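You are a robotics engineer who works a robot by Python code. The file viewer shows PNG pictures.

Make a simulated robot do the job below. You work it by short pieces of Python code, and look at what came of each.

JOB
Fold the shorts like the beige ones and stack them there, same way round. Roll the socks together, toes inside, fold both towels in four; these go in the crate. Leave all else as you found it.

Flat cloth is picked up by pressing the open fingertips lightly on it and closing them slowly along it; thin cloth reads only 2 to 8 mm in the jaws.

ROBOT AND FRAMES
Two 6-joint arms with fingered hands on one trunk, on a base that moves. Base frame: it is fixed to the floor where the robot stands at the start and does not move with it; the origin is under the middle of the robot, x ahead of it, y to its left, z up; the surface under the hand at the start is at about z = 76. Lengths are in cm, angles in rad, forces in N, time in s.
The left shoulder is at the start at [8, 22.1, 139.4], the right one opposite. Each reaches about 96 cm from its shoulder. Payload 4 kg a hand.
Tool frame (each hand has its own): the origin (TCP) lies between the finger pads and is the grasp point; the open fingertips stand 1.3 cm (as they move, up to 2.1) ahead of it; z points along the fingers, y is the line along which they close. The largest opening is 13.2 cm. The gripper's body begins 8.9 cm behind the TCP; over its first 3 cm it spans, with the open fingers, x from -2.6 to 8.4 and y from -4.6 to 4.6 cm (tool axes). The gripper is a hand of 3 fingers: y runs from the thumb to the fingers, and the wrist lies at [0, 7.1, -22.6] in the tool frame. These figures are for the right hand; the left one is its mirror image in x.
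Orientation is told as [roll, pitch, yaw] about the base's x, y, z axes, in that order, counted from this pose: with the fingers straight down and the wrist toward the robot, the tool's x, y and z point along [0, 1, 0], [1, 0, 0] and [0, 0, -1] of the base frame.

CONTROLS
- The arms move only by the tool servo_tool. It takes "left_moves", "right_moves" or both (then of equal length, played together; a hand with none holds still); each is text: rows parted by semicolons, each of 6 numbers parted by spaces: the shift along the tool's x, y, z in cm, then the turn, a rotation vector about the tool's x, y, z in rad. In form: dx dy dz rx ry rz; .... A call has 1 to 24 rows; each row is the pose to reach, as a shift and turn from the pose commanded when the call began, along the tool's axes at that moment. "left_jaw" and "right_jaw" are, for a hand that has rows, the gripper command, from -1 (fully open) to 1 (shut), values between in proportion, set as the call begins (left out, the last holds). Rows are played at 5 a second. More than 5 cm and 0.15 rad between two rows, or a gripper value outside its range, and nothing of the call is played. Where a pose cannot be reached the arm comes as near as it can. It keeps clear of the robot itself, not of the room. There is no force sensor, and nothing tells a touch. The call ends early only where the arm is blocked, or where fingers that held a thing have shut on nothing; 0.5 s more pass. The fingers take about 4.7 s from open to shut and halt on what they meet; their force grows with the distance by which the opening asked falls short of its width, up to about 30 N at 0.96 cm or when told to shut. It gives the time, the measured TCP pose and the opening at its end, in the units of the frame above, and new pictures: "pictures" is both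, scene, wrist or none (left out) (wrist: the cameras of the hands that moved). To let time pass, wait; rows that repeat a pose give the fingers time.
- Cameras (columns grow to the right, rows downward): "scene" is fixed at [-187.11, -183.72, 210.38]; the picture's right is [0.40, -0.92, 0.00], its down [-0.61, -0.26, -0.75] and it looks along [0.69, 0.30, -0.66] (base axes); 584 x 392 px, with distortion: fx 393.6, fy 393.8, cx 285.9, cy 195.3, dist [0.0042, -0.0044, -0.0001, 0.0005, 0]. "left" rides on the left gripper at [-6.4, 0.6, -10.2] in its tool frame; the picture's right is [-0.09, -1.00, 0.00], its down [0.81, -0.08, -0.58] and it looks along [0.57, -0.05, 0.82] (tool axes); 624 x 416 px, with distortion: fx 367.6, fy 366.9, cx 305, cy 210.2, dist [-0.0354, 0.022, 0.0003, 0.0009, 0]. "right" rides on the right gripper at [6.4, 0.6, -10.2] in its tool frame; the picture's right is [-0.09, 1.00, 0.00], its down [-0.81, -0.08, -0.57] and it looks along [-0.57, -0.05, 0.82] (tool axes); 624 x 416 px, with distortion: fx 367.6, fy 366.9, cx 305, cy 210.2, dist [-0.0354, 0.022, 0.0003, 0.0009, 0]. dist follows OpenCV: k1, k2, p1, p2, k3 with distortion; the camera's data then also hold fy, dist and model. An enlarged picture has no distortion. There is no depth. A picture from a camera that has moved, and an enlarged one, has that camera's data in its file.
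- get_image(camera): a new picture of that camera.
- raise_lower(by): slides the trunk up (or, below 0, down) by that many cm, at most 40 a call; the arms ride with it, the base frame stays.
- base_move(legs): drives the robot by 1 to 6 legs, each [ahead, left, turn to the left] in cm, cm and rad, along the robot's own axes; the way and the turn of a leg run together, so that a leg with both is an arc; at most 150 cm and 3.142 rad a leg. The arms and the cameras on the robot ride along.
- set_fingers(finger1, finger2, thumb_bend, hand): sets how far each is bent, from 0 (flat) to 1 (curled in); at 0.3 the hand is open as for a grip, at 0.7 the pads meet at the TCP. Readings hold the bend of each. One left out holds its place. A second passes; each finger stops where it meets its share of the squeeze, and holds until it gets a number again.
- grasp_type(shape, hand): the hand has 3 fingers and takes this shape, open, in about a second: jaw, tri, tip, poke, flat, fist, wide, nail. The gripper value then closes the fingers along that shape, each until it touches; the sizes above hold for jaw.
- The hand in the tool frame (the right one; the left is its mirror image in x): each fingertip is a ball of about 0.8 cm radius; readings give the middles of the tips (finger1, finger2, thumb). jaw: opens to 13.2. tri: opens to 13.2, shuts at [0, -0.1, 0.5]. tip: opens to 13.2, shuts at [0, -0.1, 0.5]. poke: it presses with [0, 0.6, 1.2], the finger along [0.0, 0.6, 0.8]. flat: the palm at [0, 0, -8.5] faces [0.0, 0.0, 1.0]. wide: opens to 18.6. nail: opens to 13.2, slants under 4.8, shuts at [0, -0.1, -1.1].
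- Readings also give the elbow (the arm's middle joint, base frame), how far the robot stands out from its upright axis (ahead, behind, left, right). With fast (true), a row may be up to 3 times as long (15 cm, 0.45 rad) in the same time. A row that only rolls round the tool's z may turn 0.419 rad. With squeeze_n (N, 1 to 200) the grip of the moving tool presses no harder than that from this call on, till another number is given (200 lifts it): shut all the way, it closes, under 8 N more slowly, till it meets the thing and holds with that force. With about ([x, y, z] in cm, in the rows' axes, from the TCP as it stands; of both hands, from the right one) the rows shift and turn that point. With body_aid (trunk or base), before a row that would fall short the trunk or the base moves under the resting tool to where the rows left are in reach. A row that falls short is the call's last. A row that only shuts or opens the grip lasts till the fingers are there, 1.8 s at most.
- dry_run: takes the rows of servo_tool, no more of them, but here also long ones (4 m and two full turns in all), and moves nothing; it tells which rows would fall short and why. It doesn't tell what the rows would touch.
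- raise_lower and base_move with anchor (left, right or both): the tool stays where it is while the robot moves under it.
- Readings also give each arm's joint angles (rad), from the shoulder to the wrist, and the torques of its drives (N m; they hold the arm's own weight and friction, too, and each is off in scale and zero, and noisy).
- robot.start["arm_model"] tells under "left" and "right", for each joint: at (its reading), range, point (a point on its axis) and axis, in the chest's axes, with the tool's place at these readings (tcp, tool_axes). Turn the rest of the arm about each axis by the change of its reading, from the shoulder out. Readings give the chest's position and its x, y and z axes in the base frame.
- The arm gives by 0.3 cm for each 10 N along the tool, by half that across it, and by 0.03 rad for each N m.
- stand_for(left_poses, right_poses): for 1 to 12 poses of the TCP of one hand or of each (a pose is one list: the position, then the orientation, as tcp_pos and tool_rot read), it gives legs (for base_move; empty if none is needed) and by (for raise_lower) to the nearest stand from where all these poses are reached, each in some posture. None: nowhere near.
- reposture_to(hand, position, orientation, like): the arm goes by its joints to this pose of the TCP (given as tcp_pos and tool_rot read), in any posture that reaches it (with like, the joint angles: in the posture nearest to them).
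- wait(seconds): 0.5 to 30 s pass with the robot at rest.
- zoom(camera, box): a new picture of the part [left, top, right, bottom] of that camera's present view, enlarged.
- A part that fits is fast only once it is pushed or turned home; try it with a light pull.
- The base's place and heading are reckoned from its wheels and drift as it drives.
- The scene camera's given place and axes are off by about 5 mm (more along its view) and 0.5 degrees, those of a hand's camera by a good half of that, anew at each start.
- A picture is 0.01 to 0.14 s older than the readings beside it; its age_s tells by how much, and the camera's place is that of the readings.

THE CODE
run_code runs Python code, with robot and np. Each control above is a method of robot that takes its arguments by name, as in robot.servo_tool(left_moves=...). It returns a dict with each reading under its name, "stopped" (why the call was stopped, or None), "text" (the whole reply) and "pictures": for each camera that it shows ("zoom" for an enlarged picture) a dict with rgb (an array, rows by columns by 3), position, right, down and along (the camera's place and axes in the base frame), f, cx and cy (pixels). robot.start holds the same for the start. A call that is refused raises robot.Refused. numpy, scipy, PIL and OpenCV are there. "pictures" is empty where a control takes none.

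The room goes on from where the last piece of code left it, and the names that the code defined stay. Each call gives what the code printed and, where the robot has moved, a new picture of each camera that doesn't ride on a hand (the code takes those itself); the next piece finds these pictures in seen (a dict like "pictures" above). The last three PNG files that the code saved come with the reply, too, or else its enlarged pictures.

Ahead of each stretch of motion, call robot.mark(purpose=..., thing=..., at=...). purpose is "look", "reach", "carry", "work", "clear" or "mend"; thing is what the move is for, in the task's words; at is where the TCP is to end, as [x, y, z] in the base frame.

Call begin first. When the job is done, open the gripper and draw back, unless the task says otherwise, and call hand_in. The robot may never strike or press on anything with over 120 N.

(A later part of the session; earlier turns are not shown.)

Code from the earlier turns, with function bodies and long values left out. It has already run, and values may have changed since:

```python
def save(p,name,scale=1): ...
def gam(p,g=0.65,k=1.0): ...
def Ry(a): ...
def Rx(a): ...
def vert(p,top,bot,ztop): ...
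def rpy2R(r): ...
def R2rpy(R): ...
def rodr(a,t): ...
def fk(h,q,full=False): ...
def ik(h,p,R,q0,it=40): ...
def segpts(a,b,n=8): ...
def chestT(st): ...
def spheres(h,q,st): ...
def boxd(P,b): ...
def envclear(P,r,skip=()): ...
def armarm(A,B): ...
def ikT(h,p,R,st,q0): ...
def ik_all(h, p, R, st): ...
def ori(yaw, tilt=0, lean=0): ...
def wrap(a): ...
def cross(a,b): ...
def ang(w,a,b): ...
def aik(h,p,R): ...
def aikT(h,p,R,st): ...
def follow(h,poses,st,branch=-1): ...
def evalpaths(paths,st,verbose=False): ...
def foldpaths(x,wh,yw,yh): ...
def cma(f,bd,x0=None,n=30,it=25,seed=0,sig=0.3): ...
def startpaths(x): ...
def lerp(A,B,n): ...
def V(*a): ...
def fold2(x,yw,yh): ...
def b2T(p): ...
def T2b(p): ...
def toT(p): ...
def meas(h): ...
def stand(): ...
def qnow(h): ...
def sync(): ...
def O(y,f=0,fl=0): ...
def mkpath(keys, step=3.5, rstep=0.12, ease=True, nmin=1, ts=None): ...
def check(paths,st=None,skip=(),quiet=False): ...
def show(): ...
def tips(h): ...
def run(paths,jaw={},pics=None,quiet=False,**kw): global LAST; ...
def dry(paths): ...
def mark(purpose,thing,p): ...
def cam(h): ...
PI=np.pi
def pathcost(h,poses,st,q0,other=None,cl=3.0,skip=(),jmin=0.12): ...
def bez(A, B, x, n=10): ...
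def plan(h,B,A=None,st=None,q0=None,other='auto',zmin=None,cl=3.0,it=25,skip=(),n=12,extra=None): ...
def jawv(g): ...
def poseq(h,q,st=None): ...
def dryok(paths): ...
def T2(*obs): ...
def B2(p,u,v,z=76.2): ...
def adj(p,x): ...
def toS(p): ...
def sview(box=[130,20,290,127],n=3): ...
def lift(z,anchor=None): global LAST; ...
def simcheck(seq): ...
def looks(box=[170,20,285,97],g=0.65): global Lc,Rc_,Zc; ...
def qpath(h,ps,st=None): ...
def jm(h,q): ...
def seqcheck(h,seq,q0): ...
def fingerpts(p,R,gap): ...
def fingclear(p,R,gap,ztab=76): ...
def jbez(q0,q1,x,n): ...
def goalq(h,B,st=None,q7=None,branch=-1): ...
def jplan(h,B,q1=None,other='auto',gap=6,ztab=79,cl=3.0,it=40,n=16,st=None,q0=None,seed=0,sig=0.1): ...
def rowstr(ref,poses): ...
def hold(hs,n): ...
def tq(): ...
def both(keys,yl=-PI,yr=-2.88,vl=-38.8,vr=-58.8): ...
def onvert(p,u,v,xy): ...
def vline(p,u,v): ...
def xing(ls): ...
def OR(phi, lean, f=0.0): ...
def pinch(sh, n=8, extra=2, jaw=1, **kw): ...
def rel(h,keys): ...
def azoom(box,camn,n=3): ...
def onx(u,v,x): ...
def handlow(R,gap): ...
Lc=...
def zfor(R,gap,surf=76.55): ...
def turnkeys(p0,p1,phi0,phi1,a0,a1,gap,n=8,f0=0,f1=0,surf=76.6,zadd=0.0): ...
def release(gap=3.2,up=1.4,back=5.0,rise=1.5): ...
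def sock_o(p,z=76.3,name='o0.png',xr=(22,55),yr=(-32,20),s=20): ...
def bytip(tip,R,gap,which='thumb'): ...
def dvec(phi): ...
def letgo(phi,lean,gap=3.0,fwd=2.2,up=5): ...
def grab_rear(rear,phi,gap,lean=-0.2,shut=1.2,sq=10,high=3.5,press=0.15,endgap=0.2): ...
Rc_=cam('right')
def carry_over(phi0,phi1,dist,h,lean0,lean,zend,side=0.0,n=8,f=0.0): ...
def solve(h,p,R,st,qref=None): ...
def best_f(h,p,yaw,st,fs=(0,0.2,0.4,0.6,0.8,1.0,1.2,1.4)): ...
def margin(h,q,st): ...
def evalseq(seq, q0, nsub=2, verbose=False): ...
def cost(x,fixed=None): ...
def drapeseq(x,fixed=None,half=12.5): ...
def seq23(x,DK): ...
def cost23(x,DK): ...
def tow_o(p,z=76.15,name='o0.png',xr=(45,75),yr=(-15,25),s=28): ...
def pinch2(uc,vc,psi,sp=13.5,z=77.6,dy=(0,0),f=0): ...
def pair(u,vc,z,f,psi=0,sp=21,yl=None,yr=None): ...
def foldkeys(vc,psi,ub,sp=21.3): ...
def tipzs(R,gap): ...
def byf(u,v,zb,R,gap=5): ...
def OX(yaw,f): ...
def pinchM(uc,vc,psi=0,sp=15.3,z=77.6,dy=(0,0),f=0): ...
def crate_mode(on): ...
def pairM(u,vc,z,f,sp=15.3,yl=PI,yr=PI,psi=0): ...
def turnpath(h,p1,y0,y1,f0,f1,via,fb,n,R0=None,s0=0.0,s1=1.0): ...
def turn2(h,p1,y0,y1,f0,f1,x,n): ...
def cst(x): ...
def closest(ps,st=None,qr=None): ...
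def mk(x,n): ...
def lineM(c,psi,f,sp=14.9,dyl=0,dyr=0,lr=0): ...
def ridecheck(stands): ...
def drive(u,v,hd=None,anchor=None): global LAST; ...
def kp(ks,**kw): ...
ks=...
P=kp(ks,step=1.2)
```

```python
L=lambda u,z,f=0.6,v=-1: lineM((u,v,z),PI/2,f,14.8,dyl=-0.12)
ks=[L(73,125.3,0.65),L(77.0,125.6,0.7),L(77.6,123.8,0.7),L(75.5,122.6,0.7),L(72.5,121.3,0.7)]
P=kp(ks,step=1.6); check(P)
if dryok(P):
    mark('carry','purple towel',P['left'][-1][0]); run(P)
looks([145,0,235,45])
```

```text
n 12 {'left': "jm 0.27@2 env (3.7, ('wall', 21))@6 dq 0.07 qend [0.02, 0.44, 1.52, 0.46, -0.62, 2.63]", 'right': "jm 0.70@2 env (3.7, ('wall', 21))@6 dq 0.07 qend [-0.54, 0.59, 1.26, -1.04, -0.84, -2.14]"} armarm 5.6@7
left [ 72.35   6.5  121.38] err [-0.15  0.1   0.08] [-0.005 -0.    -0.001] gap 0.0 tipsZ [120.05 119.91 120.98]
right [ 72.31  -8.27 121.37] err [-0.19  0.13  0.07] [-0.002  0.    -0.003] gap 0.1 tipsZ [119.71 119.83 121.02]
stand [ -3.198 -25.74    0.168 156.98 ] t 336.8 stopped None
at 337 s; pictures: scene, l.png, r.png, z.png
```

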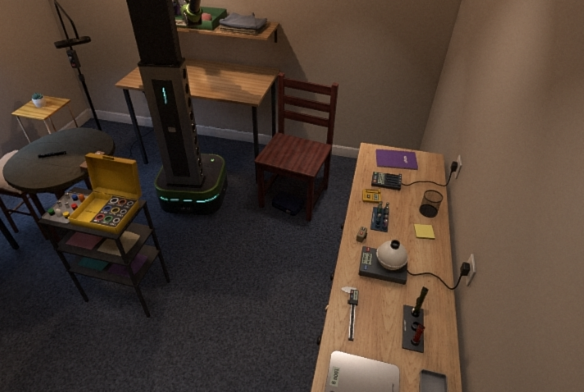

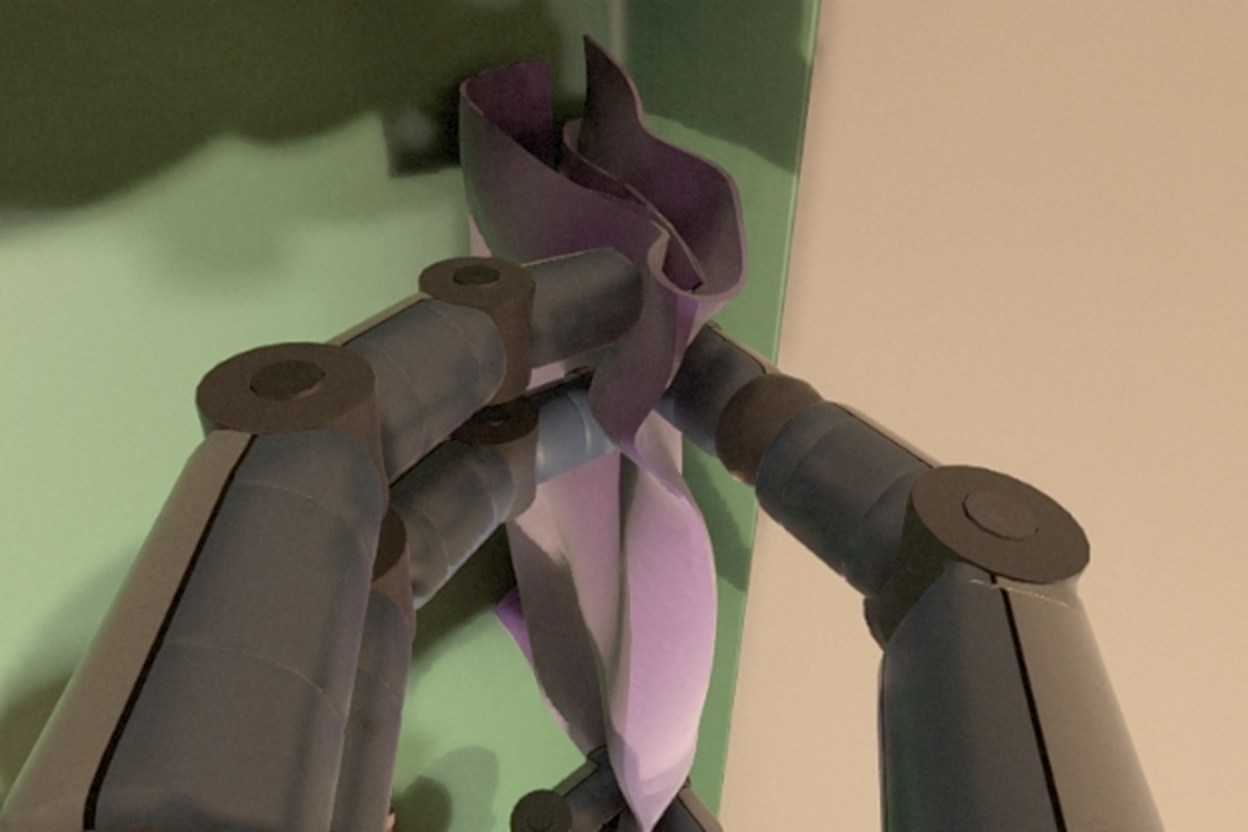

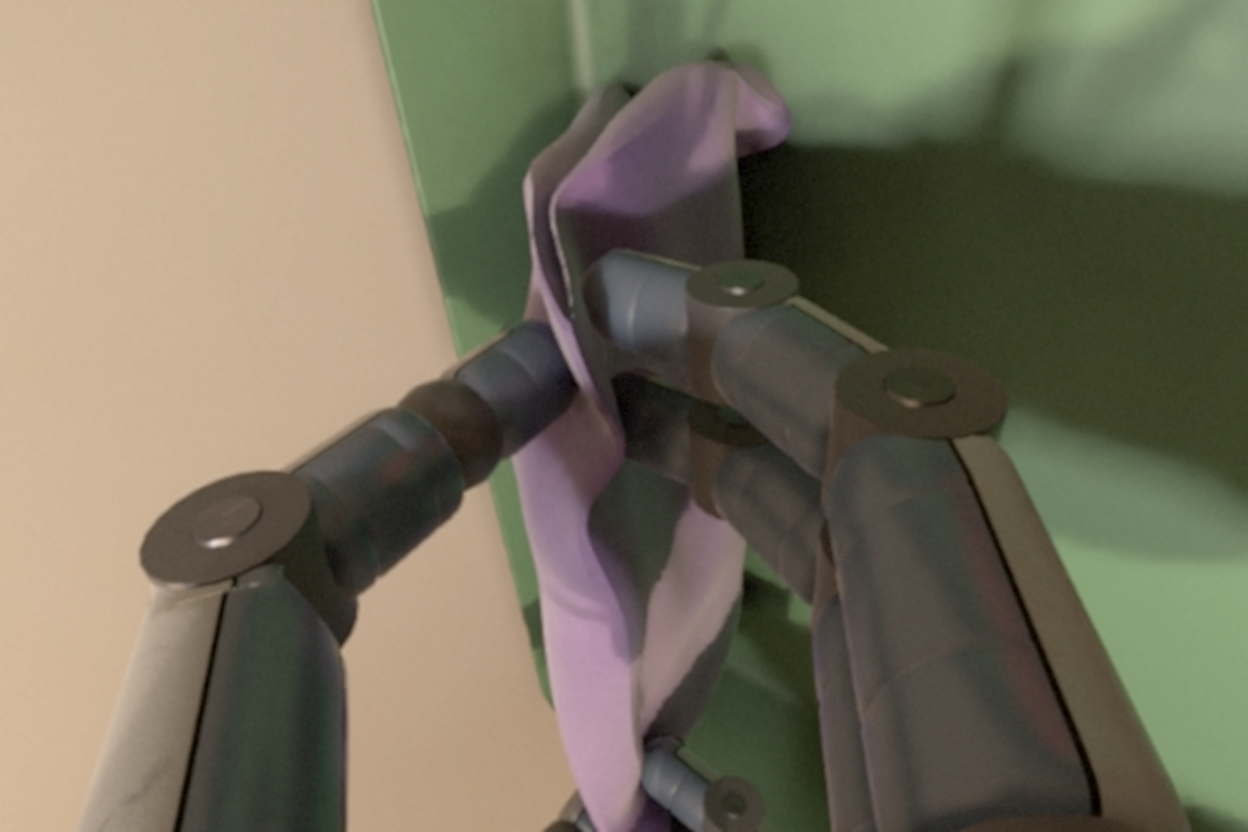

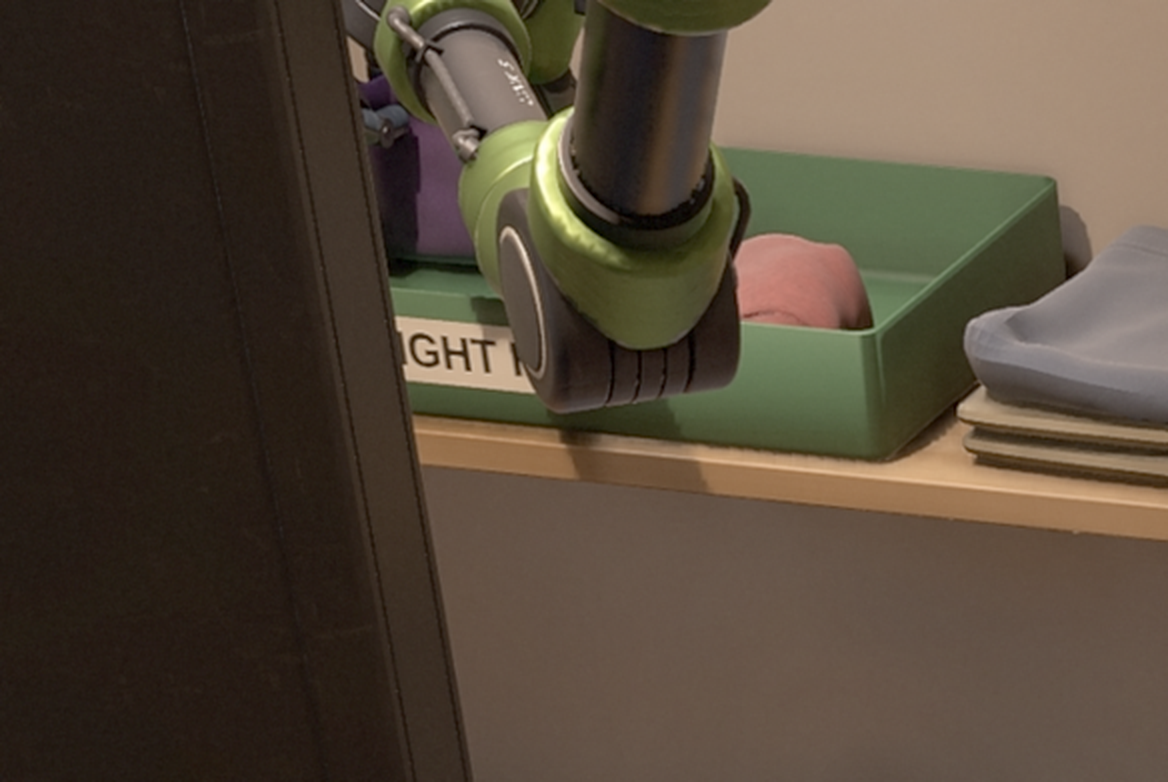

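```python
show()
for n,(p,u,v) in {'L far corner':(Lc,588,38),'L near corner':(Lc,548,62),'L near belly':(Lc,462,90),'L inner':(Lc,497,605),'R near':(Rc_,788,125),'R near2':(Rc_,720,62),'R far':(Rc_,620,85),'backfloor L':(Lc,618,30),'backfloor R':(Rc_,580,40)}.items():
    print(n,np.round(B2(p,u,v,111.7),1),np.round(B2(p,u,v,114),1))
a=azoom([270,10,430,130],'right'); save(gam(a,0.65),'a.png',2)
b=azoom([210,5,390,140],'left'); save(gam(b,0.65),'b.png',2)
```

```text
left [ 72.35   6.5  121.38] err [-0.15  0.1   0.08] [-0.005 -0.    -0.001] gap 0.0 tipsZ [120.05 119.91 120.98]
right [ 72.31  -8.27 121.37] err [-0.19  0.13  0.07] [-0.002  0.    -0.003] gap 0.1 tipsZ [119.71 119.83 121.02]
stand [ -3.198 -25.74    0.168 156.98 ] t 336.8 stopped None
L far corner [ 79.8  10.  111.7] [ 78.   10.4 114. ]
L near corner [ 78.4   9.5 111.7] [ 76.7  10.  114. ]
L near belly [ 75.7   9.2 111.7] [ 74.4   9.7 114. ]
L inner [ 74.3  -9.  111.7] [ 73.2  -6.2 114. ]
R near [ 74.4 -10.  111.7] [ 73.2 -10.6 114. ]
R near2 [ 76.4 -11.3 111.7] [ 74.9 -11.8 114. ]
R far [ 79.7 -10.6 111.7] [ 77.8 -11.2 114. ]
backfloor L [ 80.9  10.1 111.7] [ 78.9  10.4 114. ]
backfloor R [ 81.1 -11.8 111.7] [ 79.  -12.2 114. ]
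at 337 s; pictures: a.png, b.png
```

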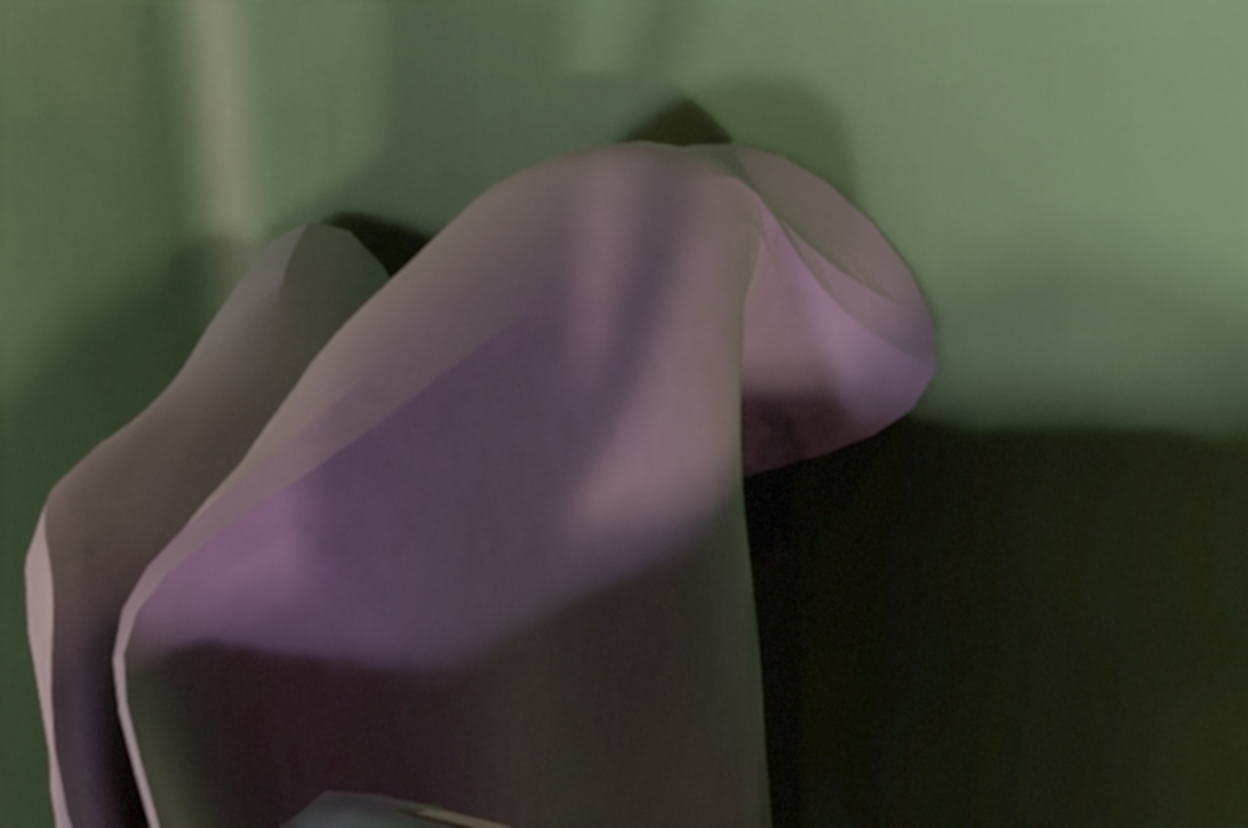

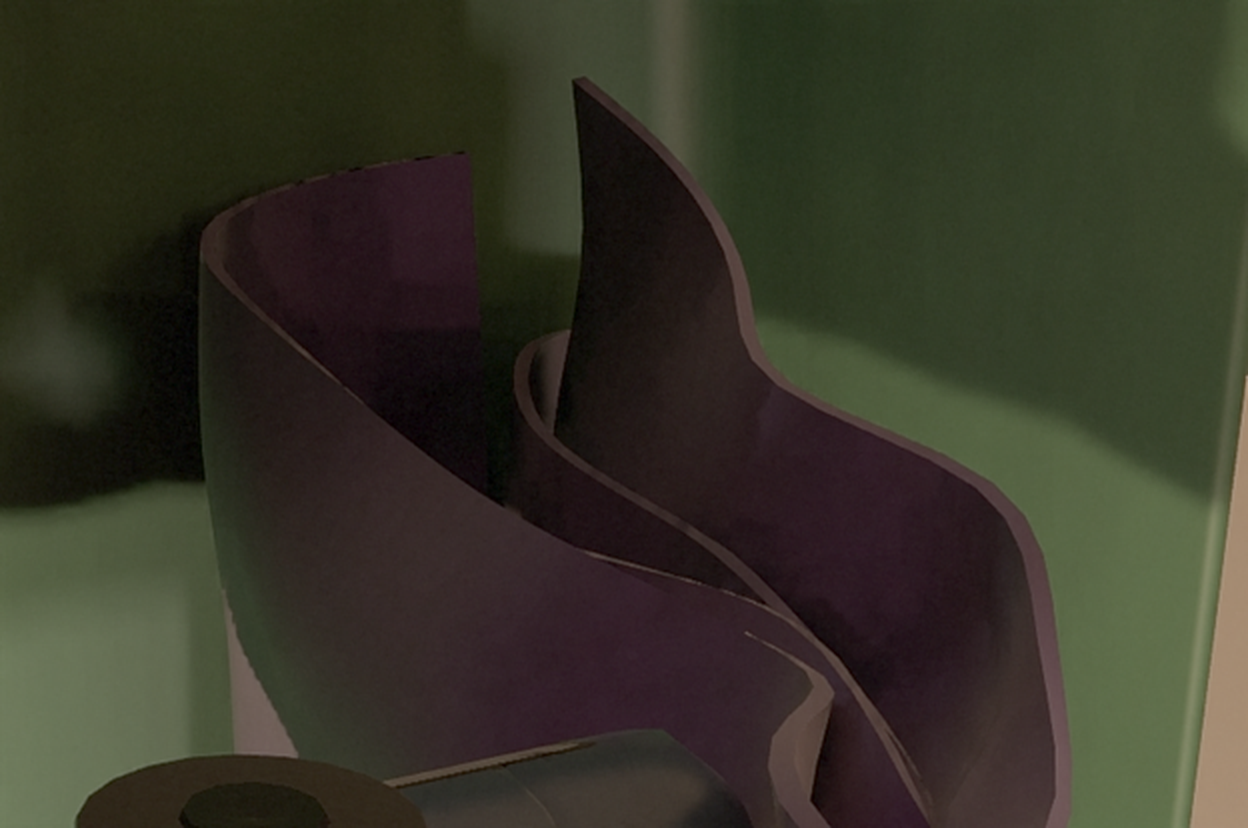

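```python
ks=[L(69.5,122.2,0.7),L(66.5,120.8,0.68),L(65,118.8,0.62)]
P=kp(ks,step=1.5); check(P)
if dryok(P):
    mark('carry','purple towel',P['left'][-1][0]); run(P)
looks([145,0,235,45])
```

```text
n 7 {'left': "jm 0.33@6 env (3.8, ('crF', 20))@6 dq 0.05 qend [0.05, 0.27, 1.74, 0.42, -0.75, 2.68]", 'right': "jm 0.79@6 env (3.8, ('crF', 20))@6 dq 0.05 qend [-0.62, 0.45, 1.46, -0.97, -0.98, -2.21]"} armarm 5.6@0
left [ 64.84   6.54 118.91] err [-0.16  0.14  0.11] [-0.001 -0.006 -0.001] gap 0.0 tipsZ [117.58 117.44 118.42]
right [ 64.78  -8.29 118.88] err [-0.22  0.11  0.08] [-0.003 -0.003  0.001] gap 0.1 tipsZ [117.23 117.34 118.44]
stand [ -3.301 -25.755   0.168 156.98 ] t 338.8 stopped None
at 339 s; pictures: scene, l.png, r.png, z.png
```

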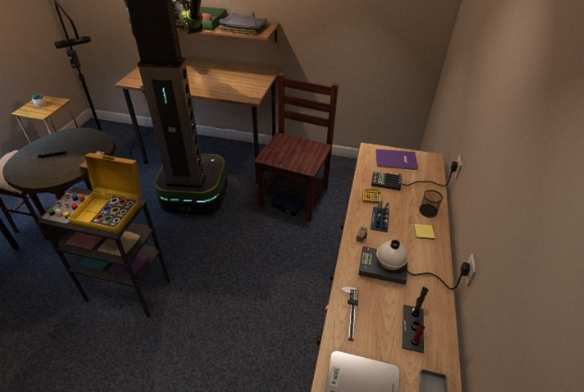

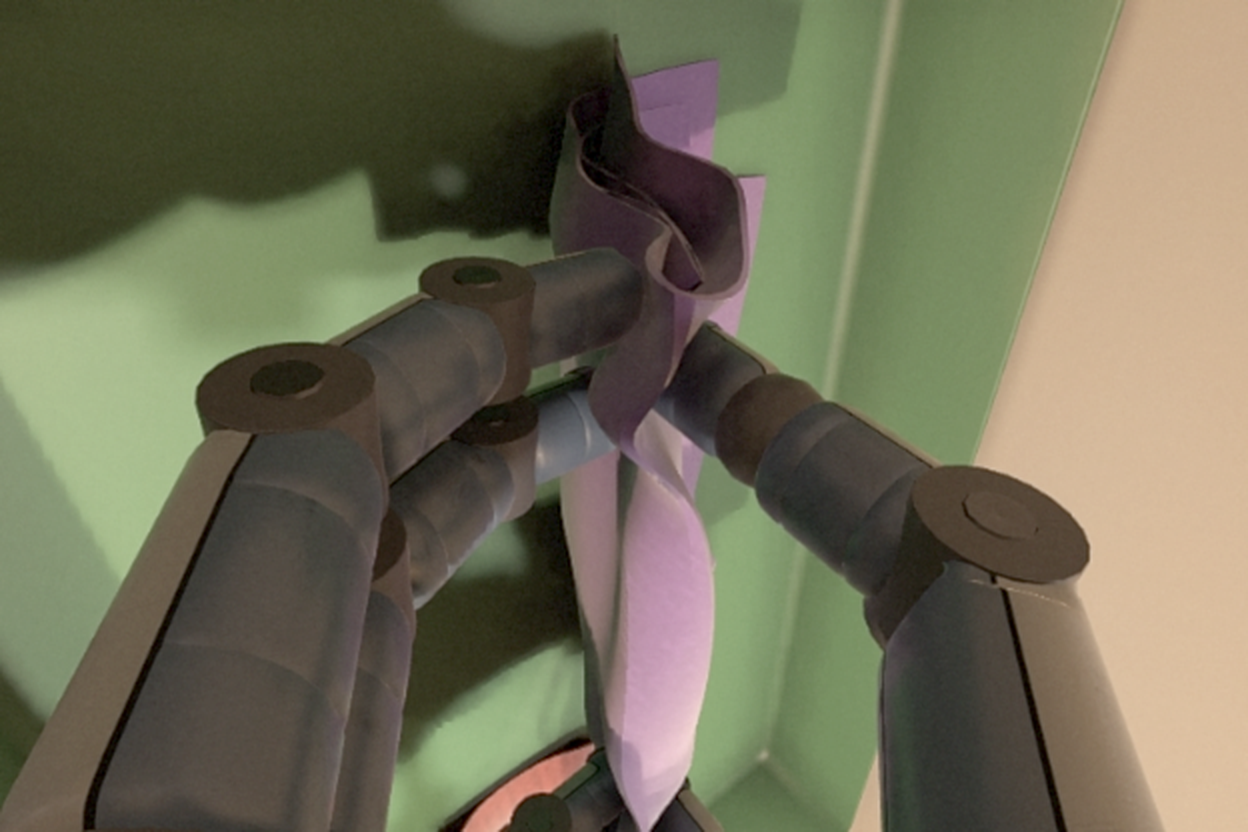

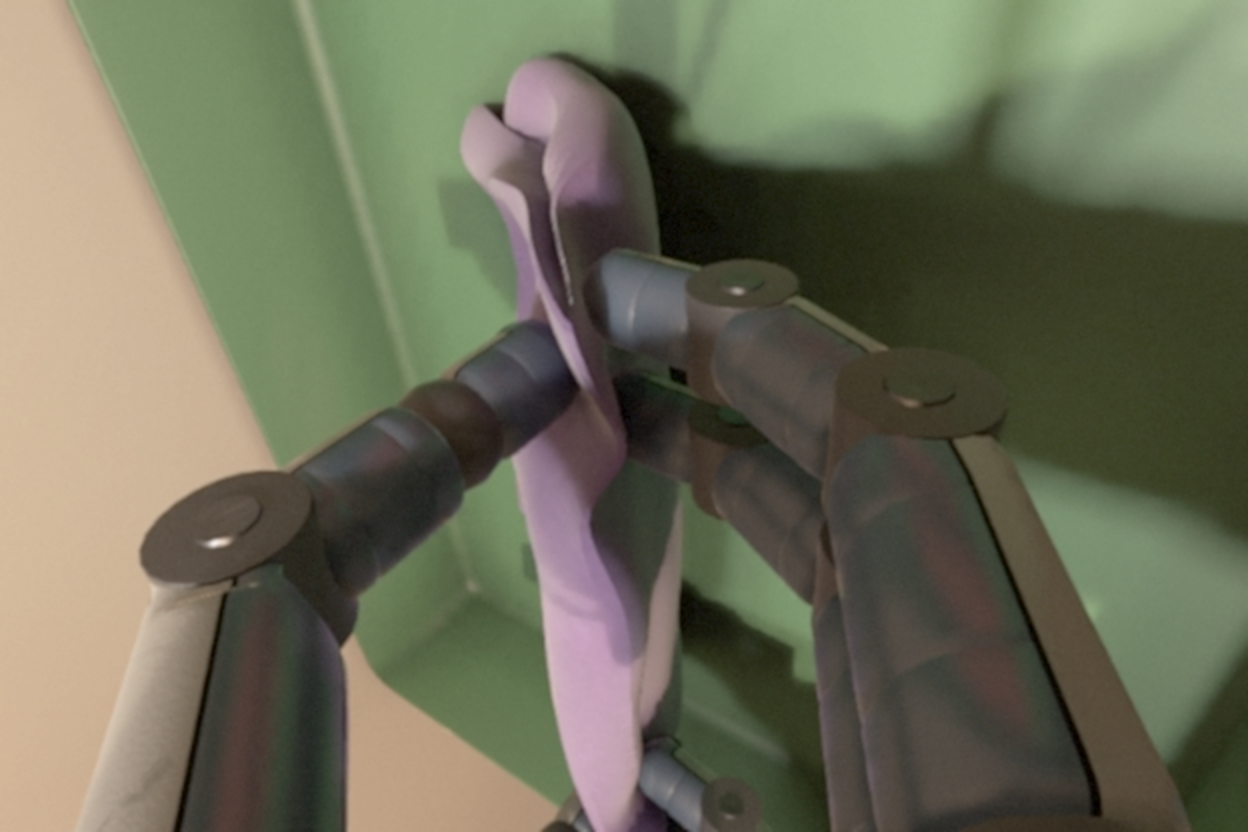

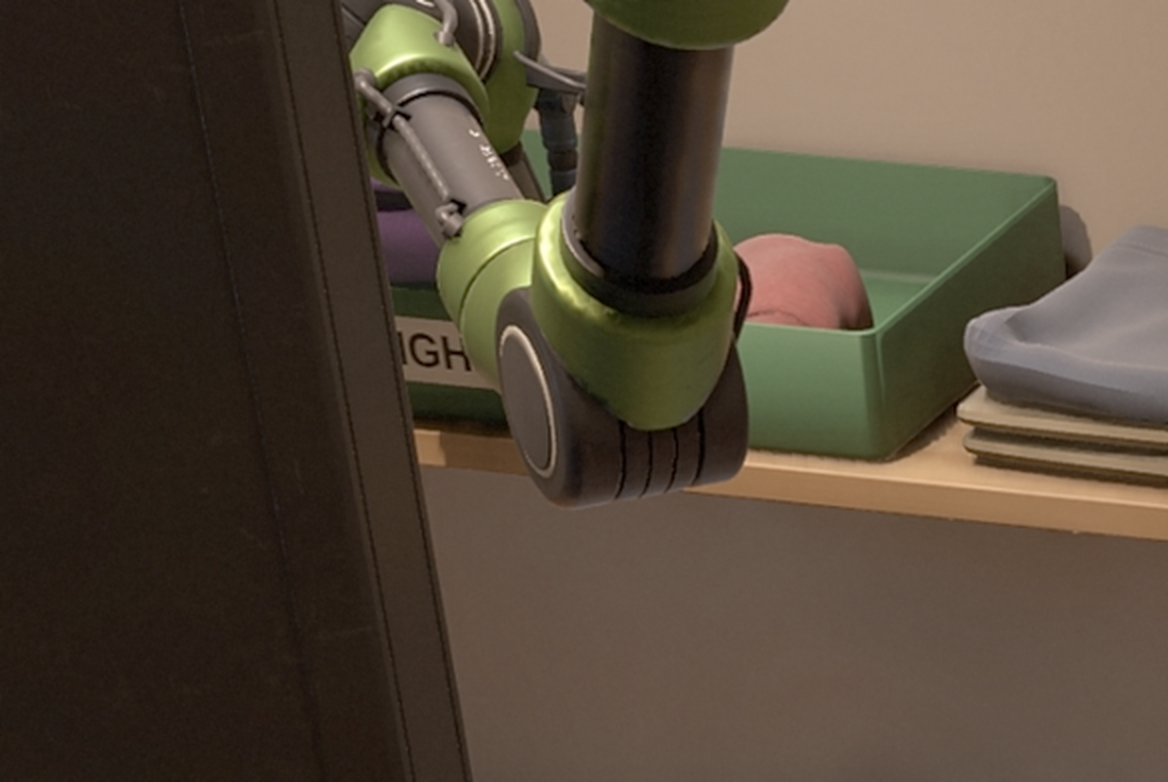

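```python
for n,(p,u,v) in {'L far corner':(Lc,615,38),'L near corner':(Lc,716,60),'L c3':(Lc,765,177),'L near belly':(Lc,568,110),'R near':(Rc_,520,75),'R far':(Rc_,465,125)}.items():
    print(n,np.round(B2(p,u,v,111.7),1),np.round(B2(p,u,v,113),1),np.round(B2(p,u,v,114.5),1))
a=azoom([210,15,360,130],'right'); save(gam(a,0.65),'a.png',2)
b=azoom([240,10,420,150],'left'); save(gam(b,0.55),'b.png',2)
```

```text
L far corner [ 70.3  10.5 111.7] [ 69.4  10.7 113. ] [ 68.3  10.9 114.5]
L near corner [ 73.6   9.6 111.7] [ 72.4   9.9 113. ] [ 71.   10.2 114.5]
L c3 [ 75.8   6.1 111.7] [ 74.4   6.7 113. ] [ 72.8   7.3 114.5]
L near belly [ 68.9   9.1 111.7] [ 68.1   9.4 113. ] [ 67.1   9.8 114.5]
R near [ 72.4 -11.5 111.7] [ 71.2 -11.7 113. ] [ 69.8 -12.1 114.5]
R far [ 74.8 -10.1 111.7] [ 73.4 -10.5 113. ] [ 71.7 -10.9 114.5]
at 339 s; pictures: a.png, b.png
```

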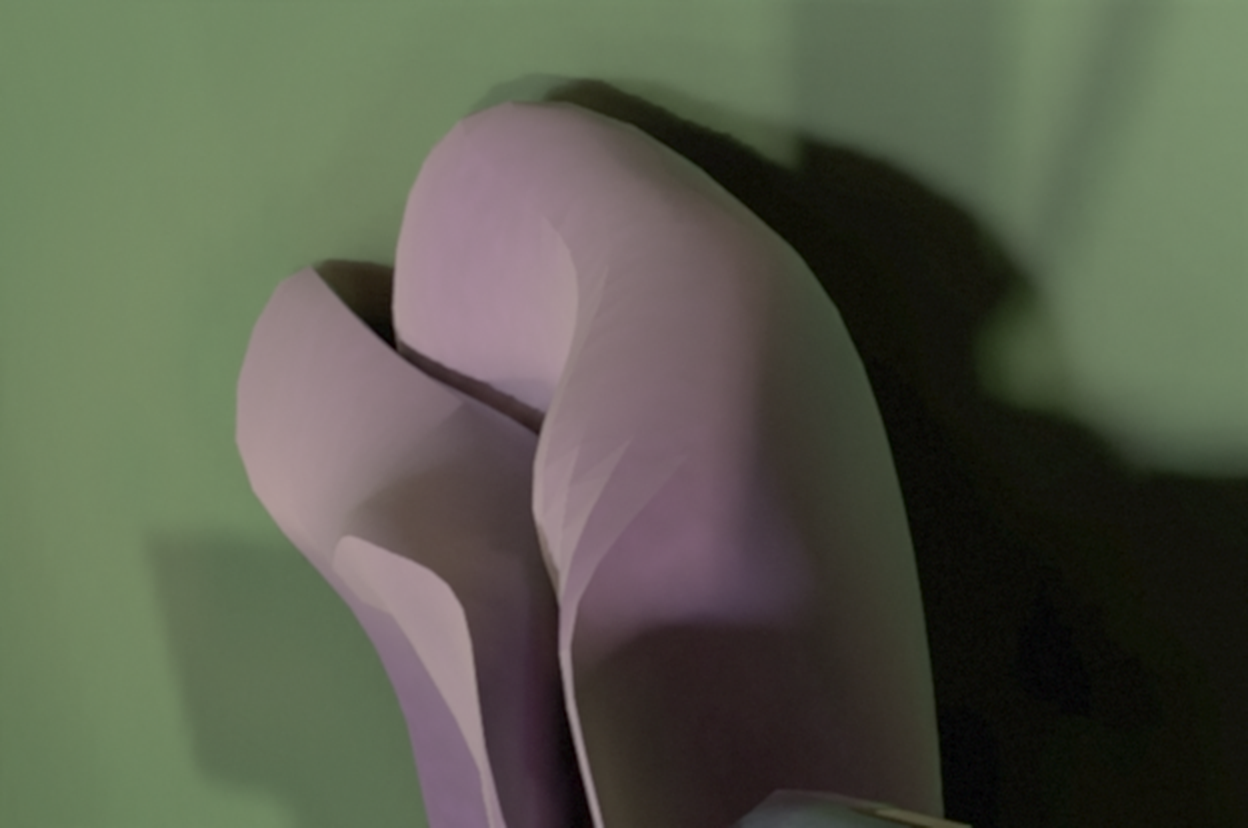

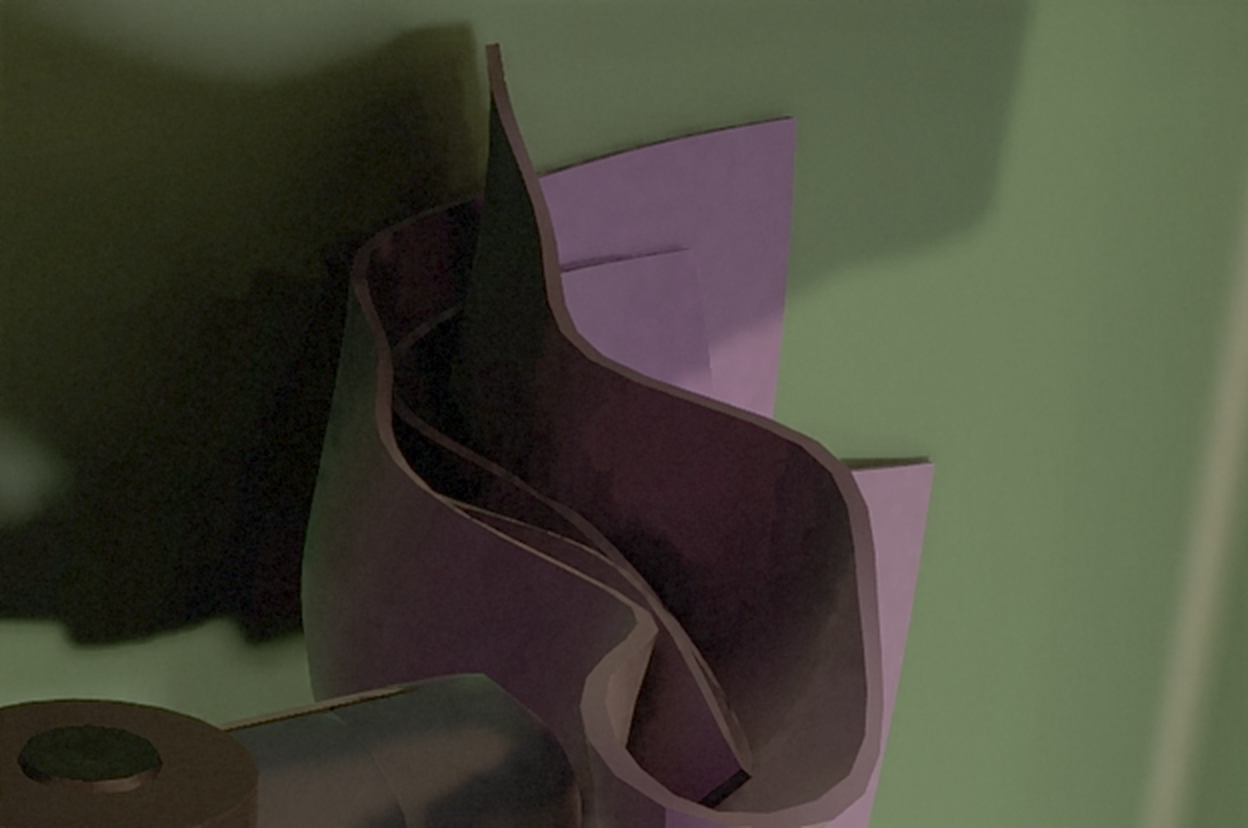

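```python
ks=[L(64.2,116.8,0.65),L(64.3,114.7,0.65)]
P=kp(ks,step=1.2); check(P)
if dryok(P):
    mark('carry','purple towel',P['left'][-1][0]); run(P)
looks([145,0,235,45],0.55)
```

```text
n 4 {'left': "jm 0.35@0 env (1.2, ('crF', 20))@3 dq 0.05 qend [0.05, 0.21, 1.68, 0.51, -0.62, 2.57]", 'right': "jm 0.83@0 env (1.2, ('crF', 20))@3 dq 0.05 qend [-0.63, 0.41, 1.39, -1.08, -0.92, -2.06]"} armarm 5.6@3
left [ 64.14   6.51 114.83] err [-0.16  0.11  0.13] [-0.006 -0.002 -0.002] gap 0.0 tipsZ [113.49 113.37 114.37]
right [ 64.11  -8.32 114.78] err [-0.19  0.08  0.08] [-0.004 -0.001  0.003] gap 0.1 tipsZ [113.13 113.24 114.37]
stand [ -3.344 -25.768   0.168 156.98 ] t 340.2 stopped None
at 340 s; pictures: scene, l.png, r.png, z.png
```

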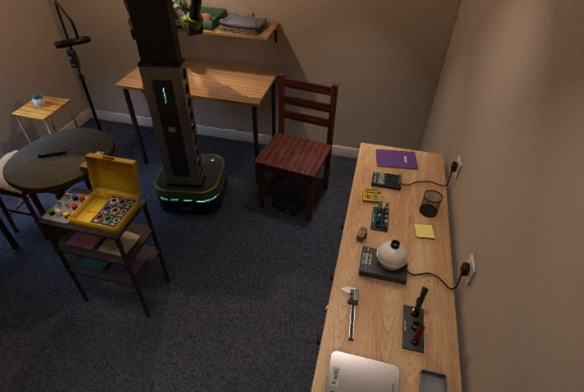

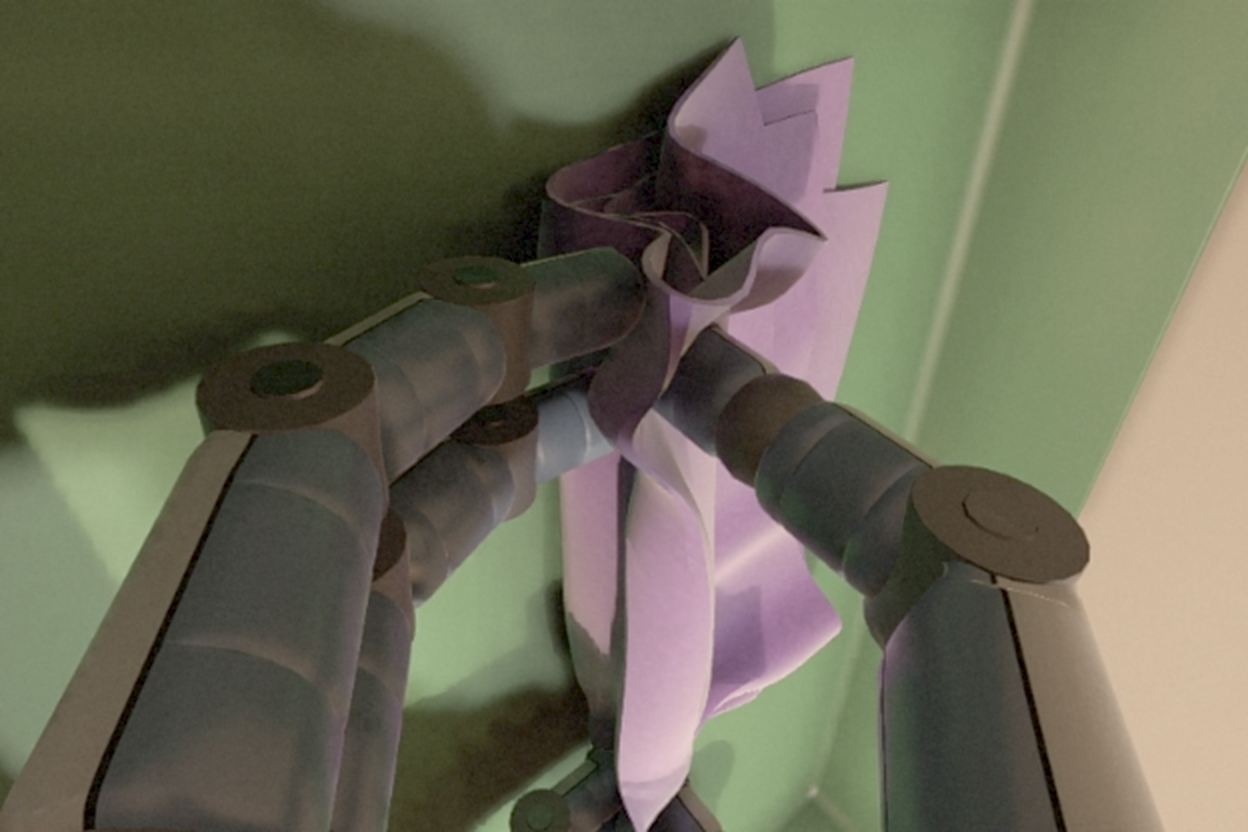

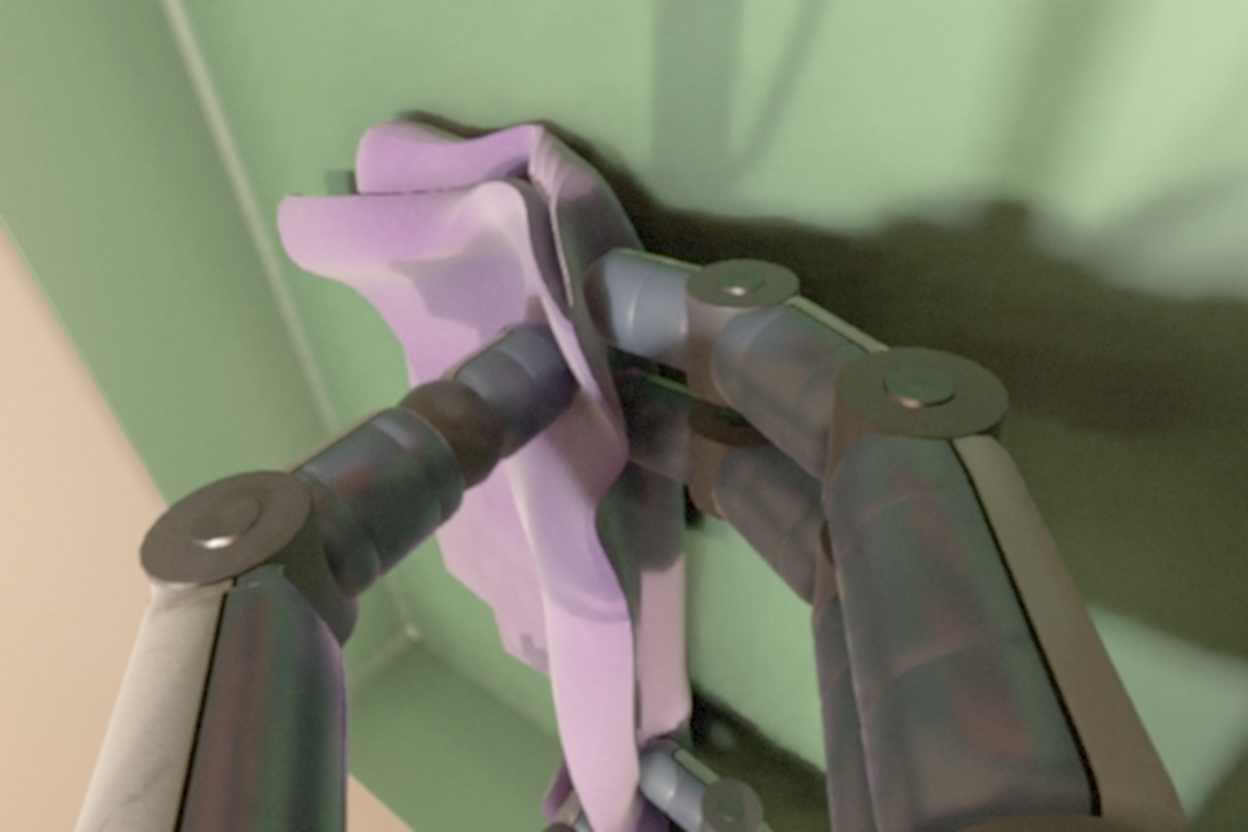

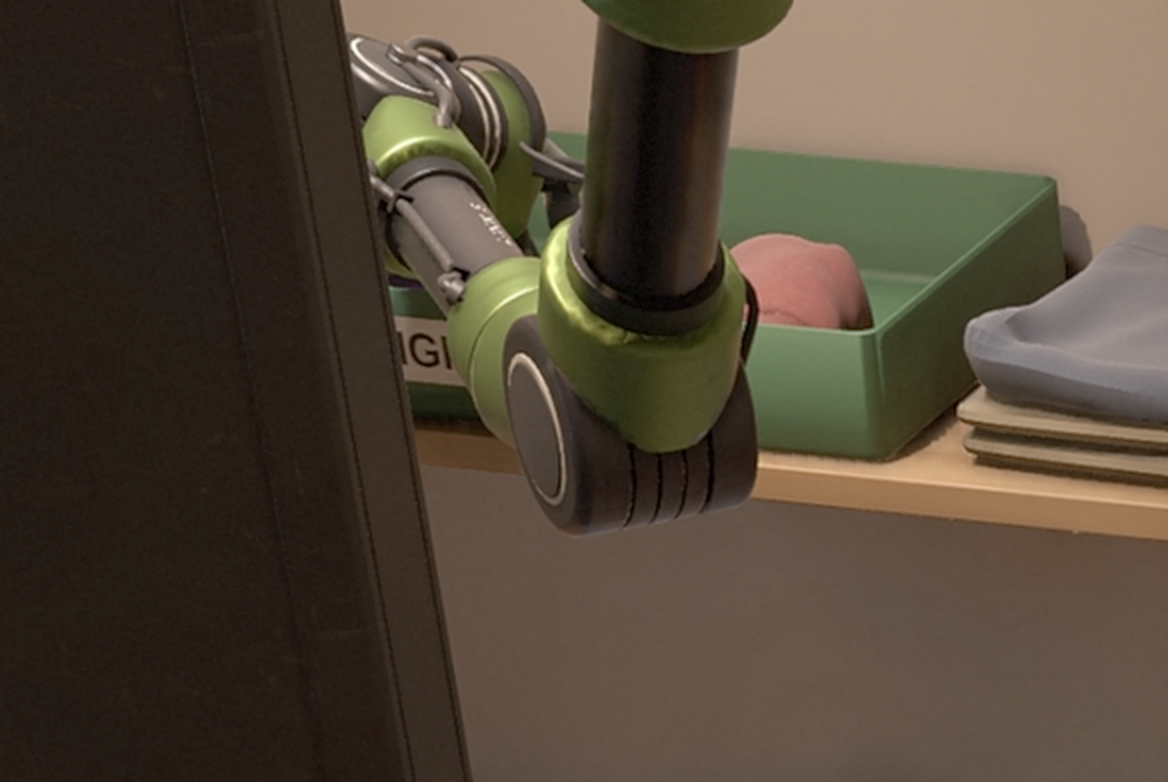

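```python
P=kp([L(64.3,114.9,0.62),L(64.0,115.2,0.55),L(62.6,116.4,0.5)],step=0.6,nmin=8); check(P)
P2=None
if dryok(P):
    mark('clear','purple towel',P['left'][-1][0]); run(P,jaw={'left':jawv(3.5),'right':jawv(3.5)})
looks([145,0,235,45],0.55)
```

```text
n 8 {'left': "jm 0.28@7 env (1.2, ('crF', 20))@4 dq 0.07 qend [0.05, 0.25, 1.75, 0.37, -0.87, 2.72]", 'right': "jm 0.74@7 env (1.2, ('crF', 20))@3 dq 0.07 qend [-0.63, 0.44, 1.47, -0.87, -1.06, -2.26]"} armarm 5.6@0
left [ 62.49   6.54 116.51] err [-0.11  0.14  0.11] [-0.003 -0.008 -0.001] gap 3.48 tipsZ [114.03 113.95 116.69]
right [ 62.4   -8.26 116.5 ] err [-0.2   0.14  0.1 ] [ 0.    -0.004  0.002] gap 3.51 tipsZ [114.07 114.1  116.69]
stand [ -3.323 -25.761   0.168 156.98 ] t 342.2 stopped None
at 342 s; pictures: scene, l.png, r.png, z.png
```

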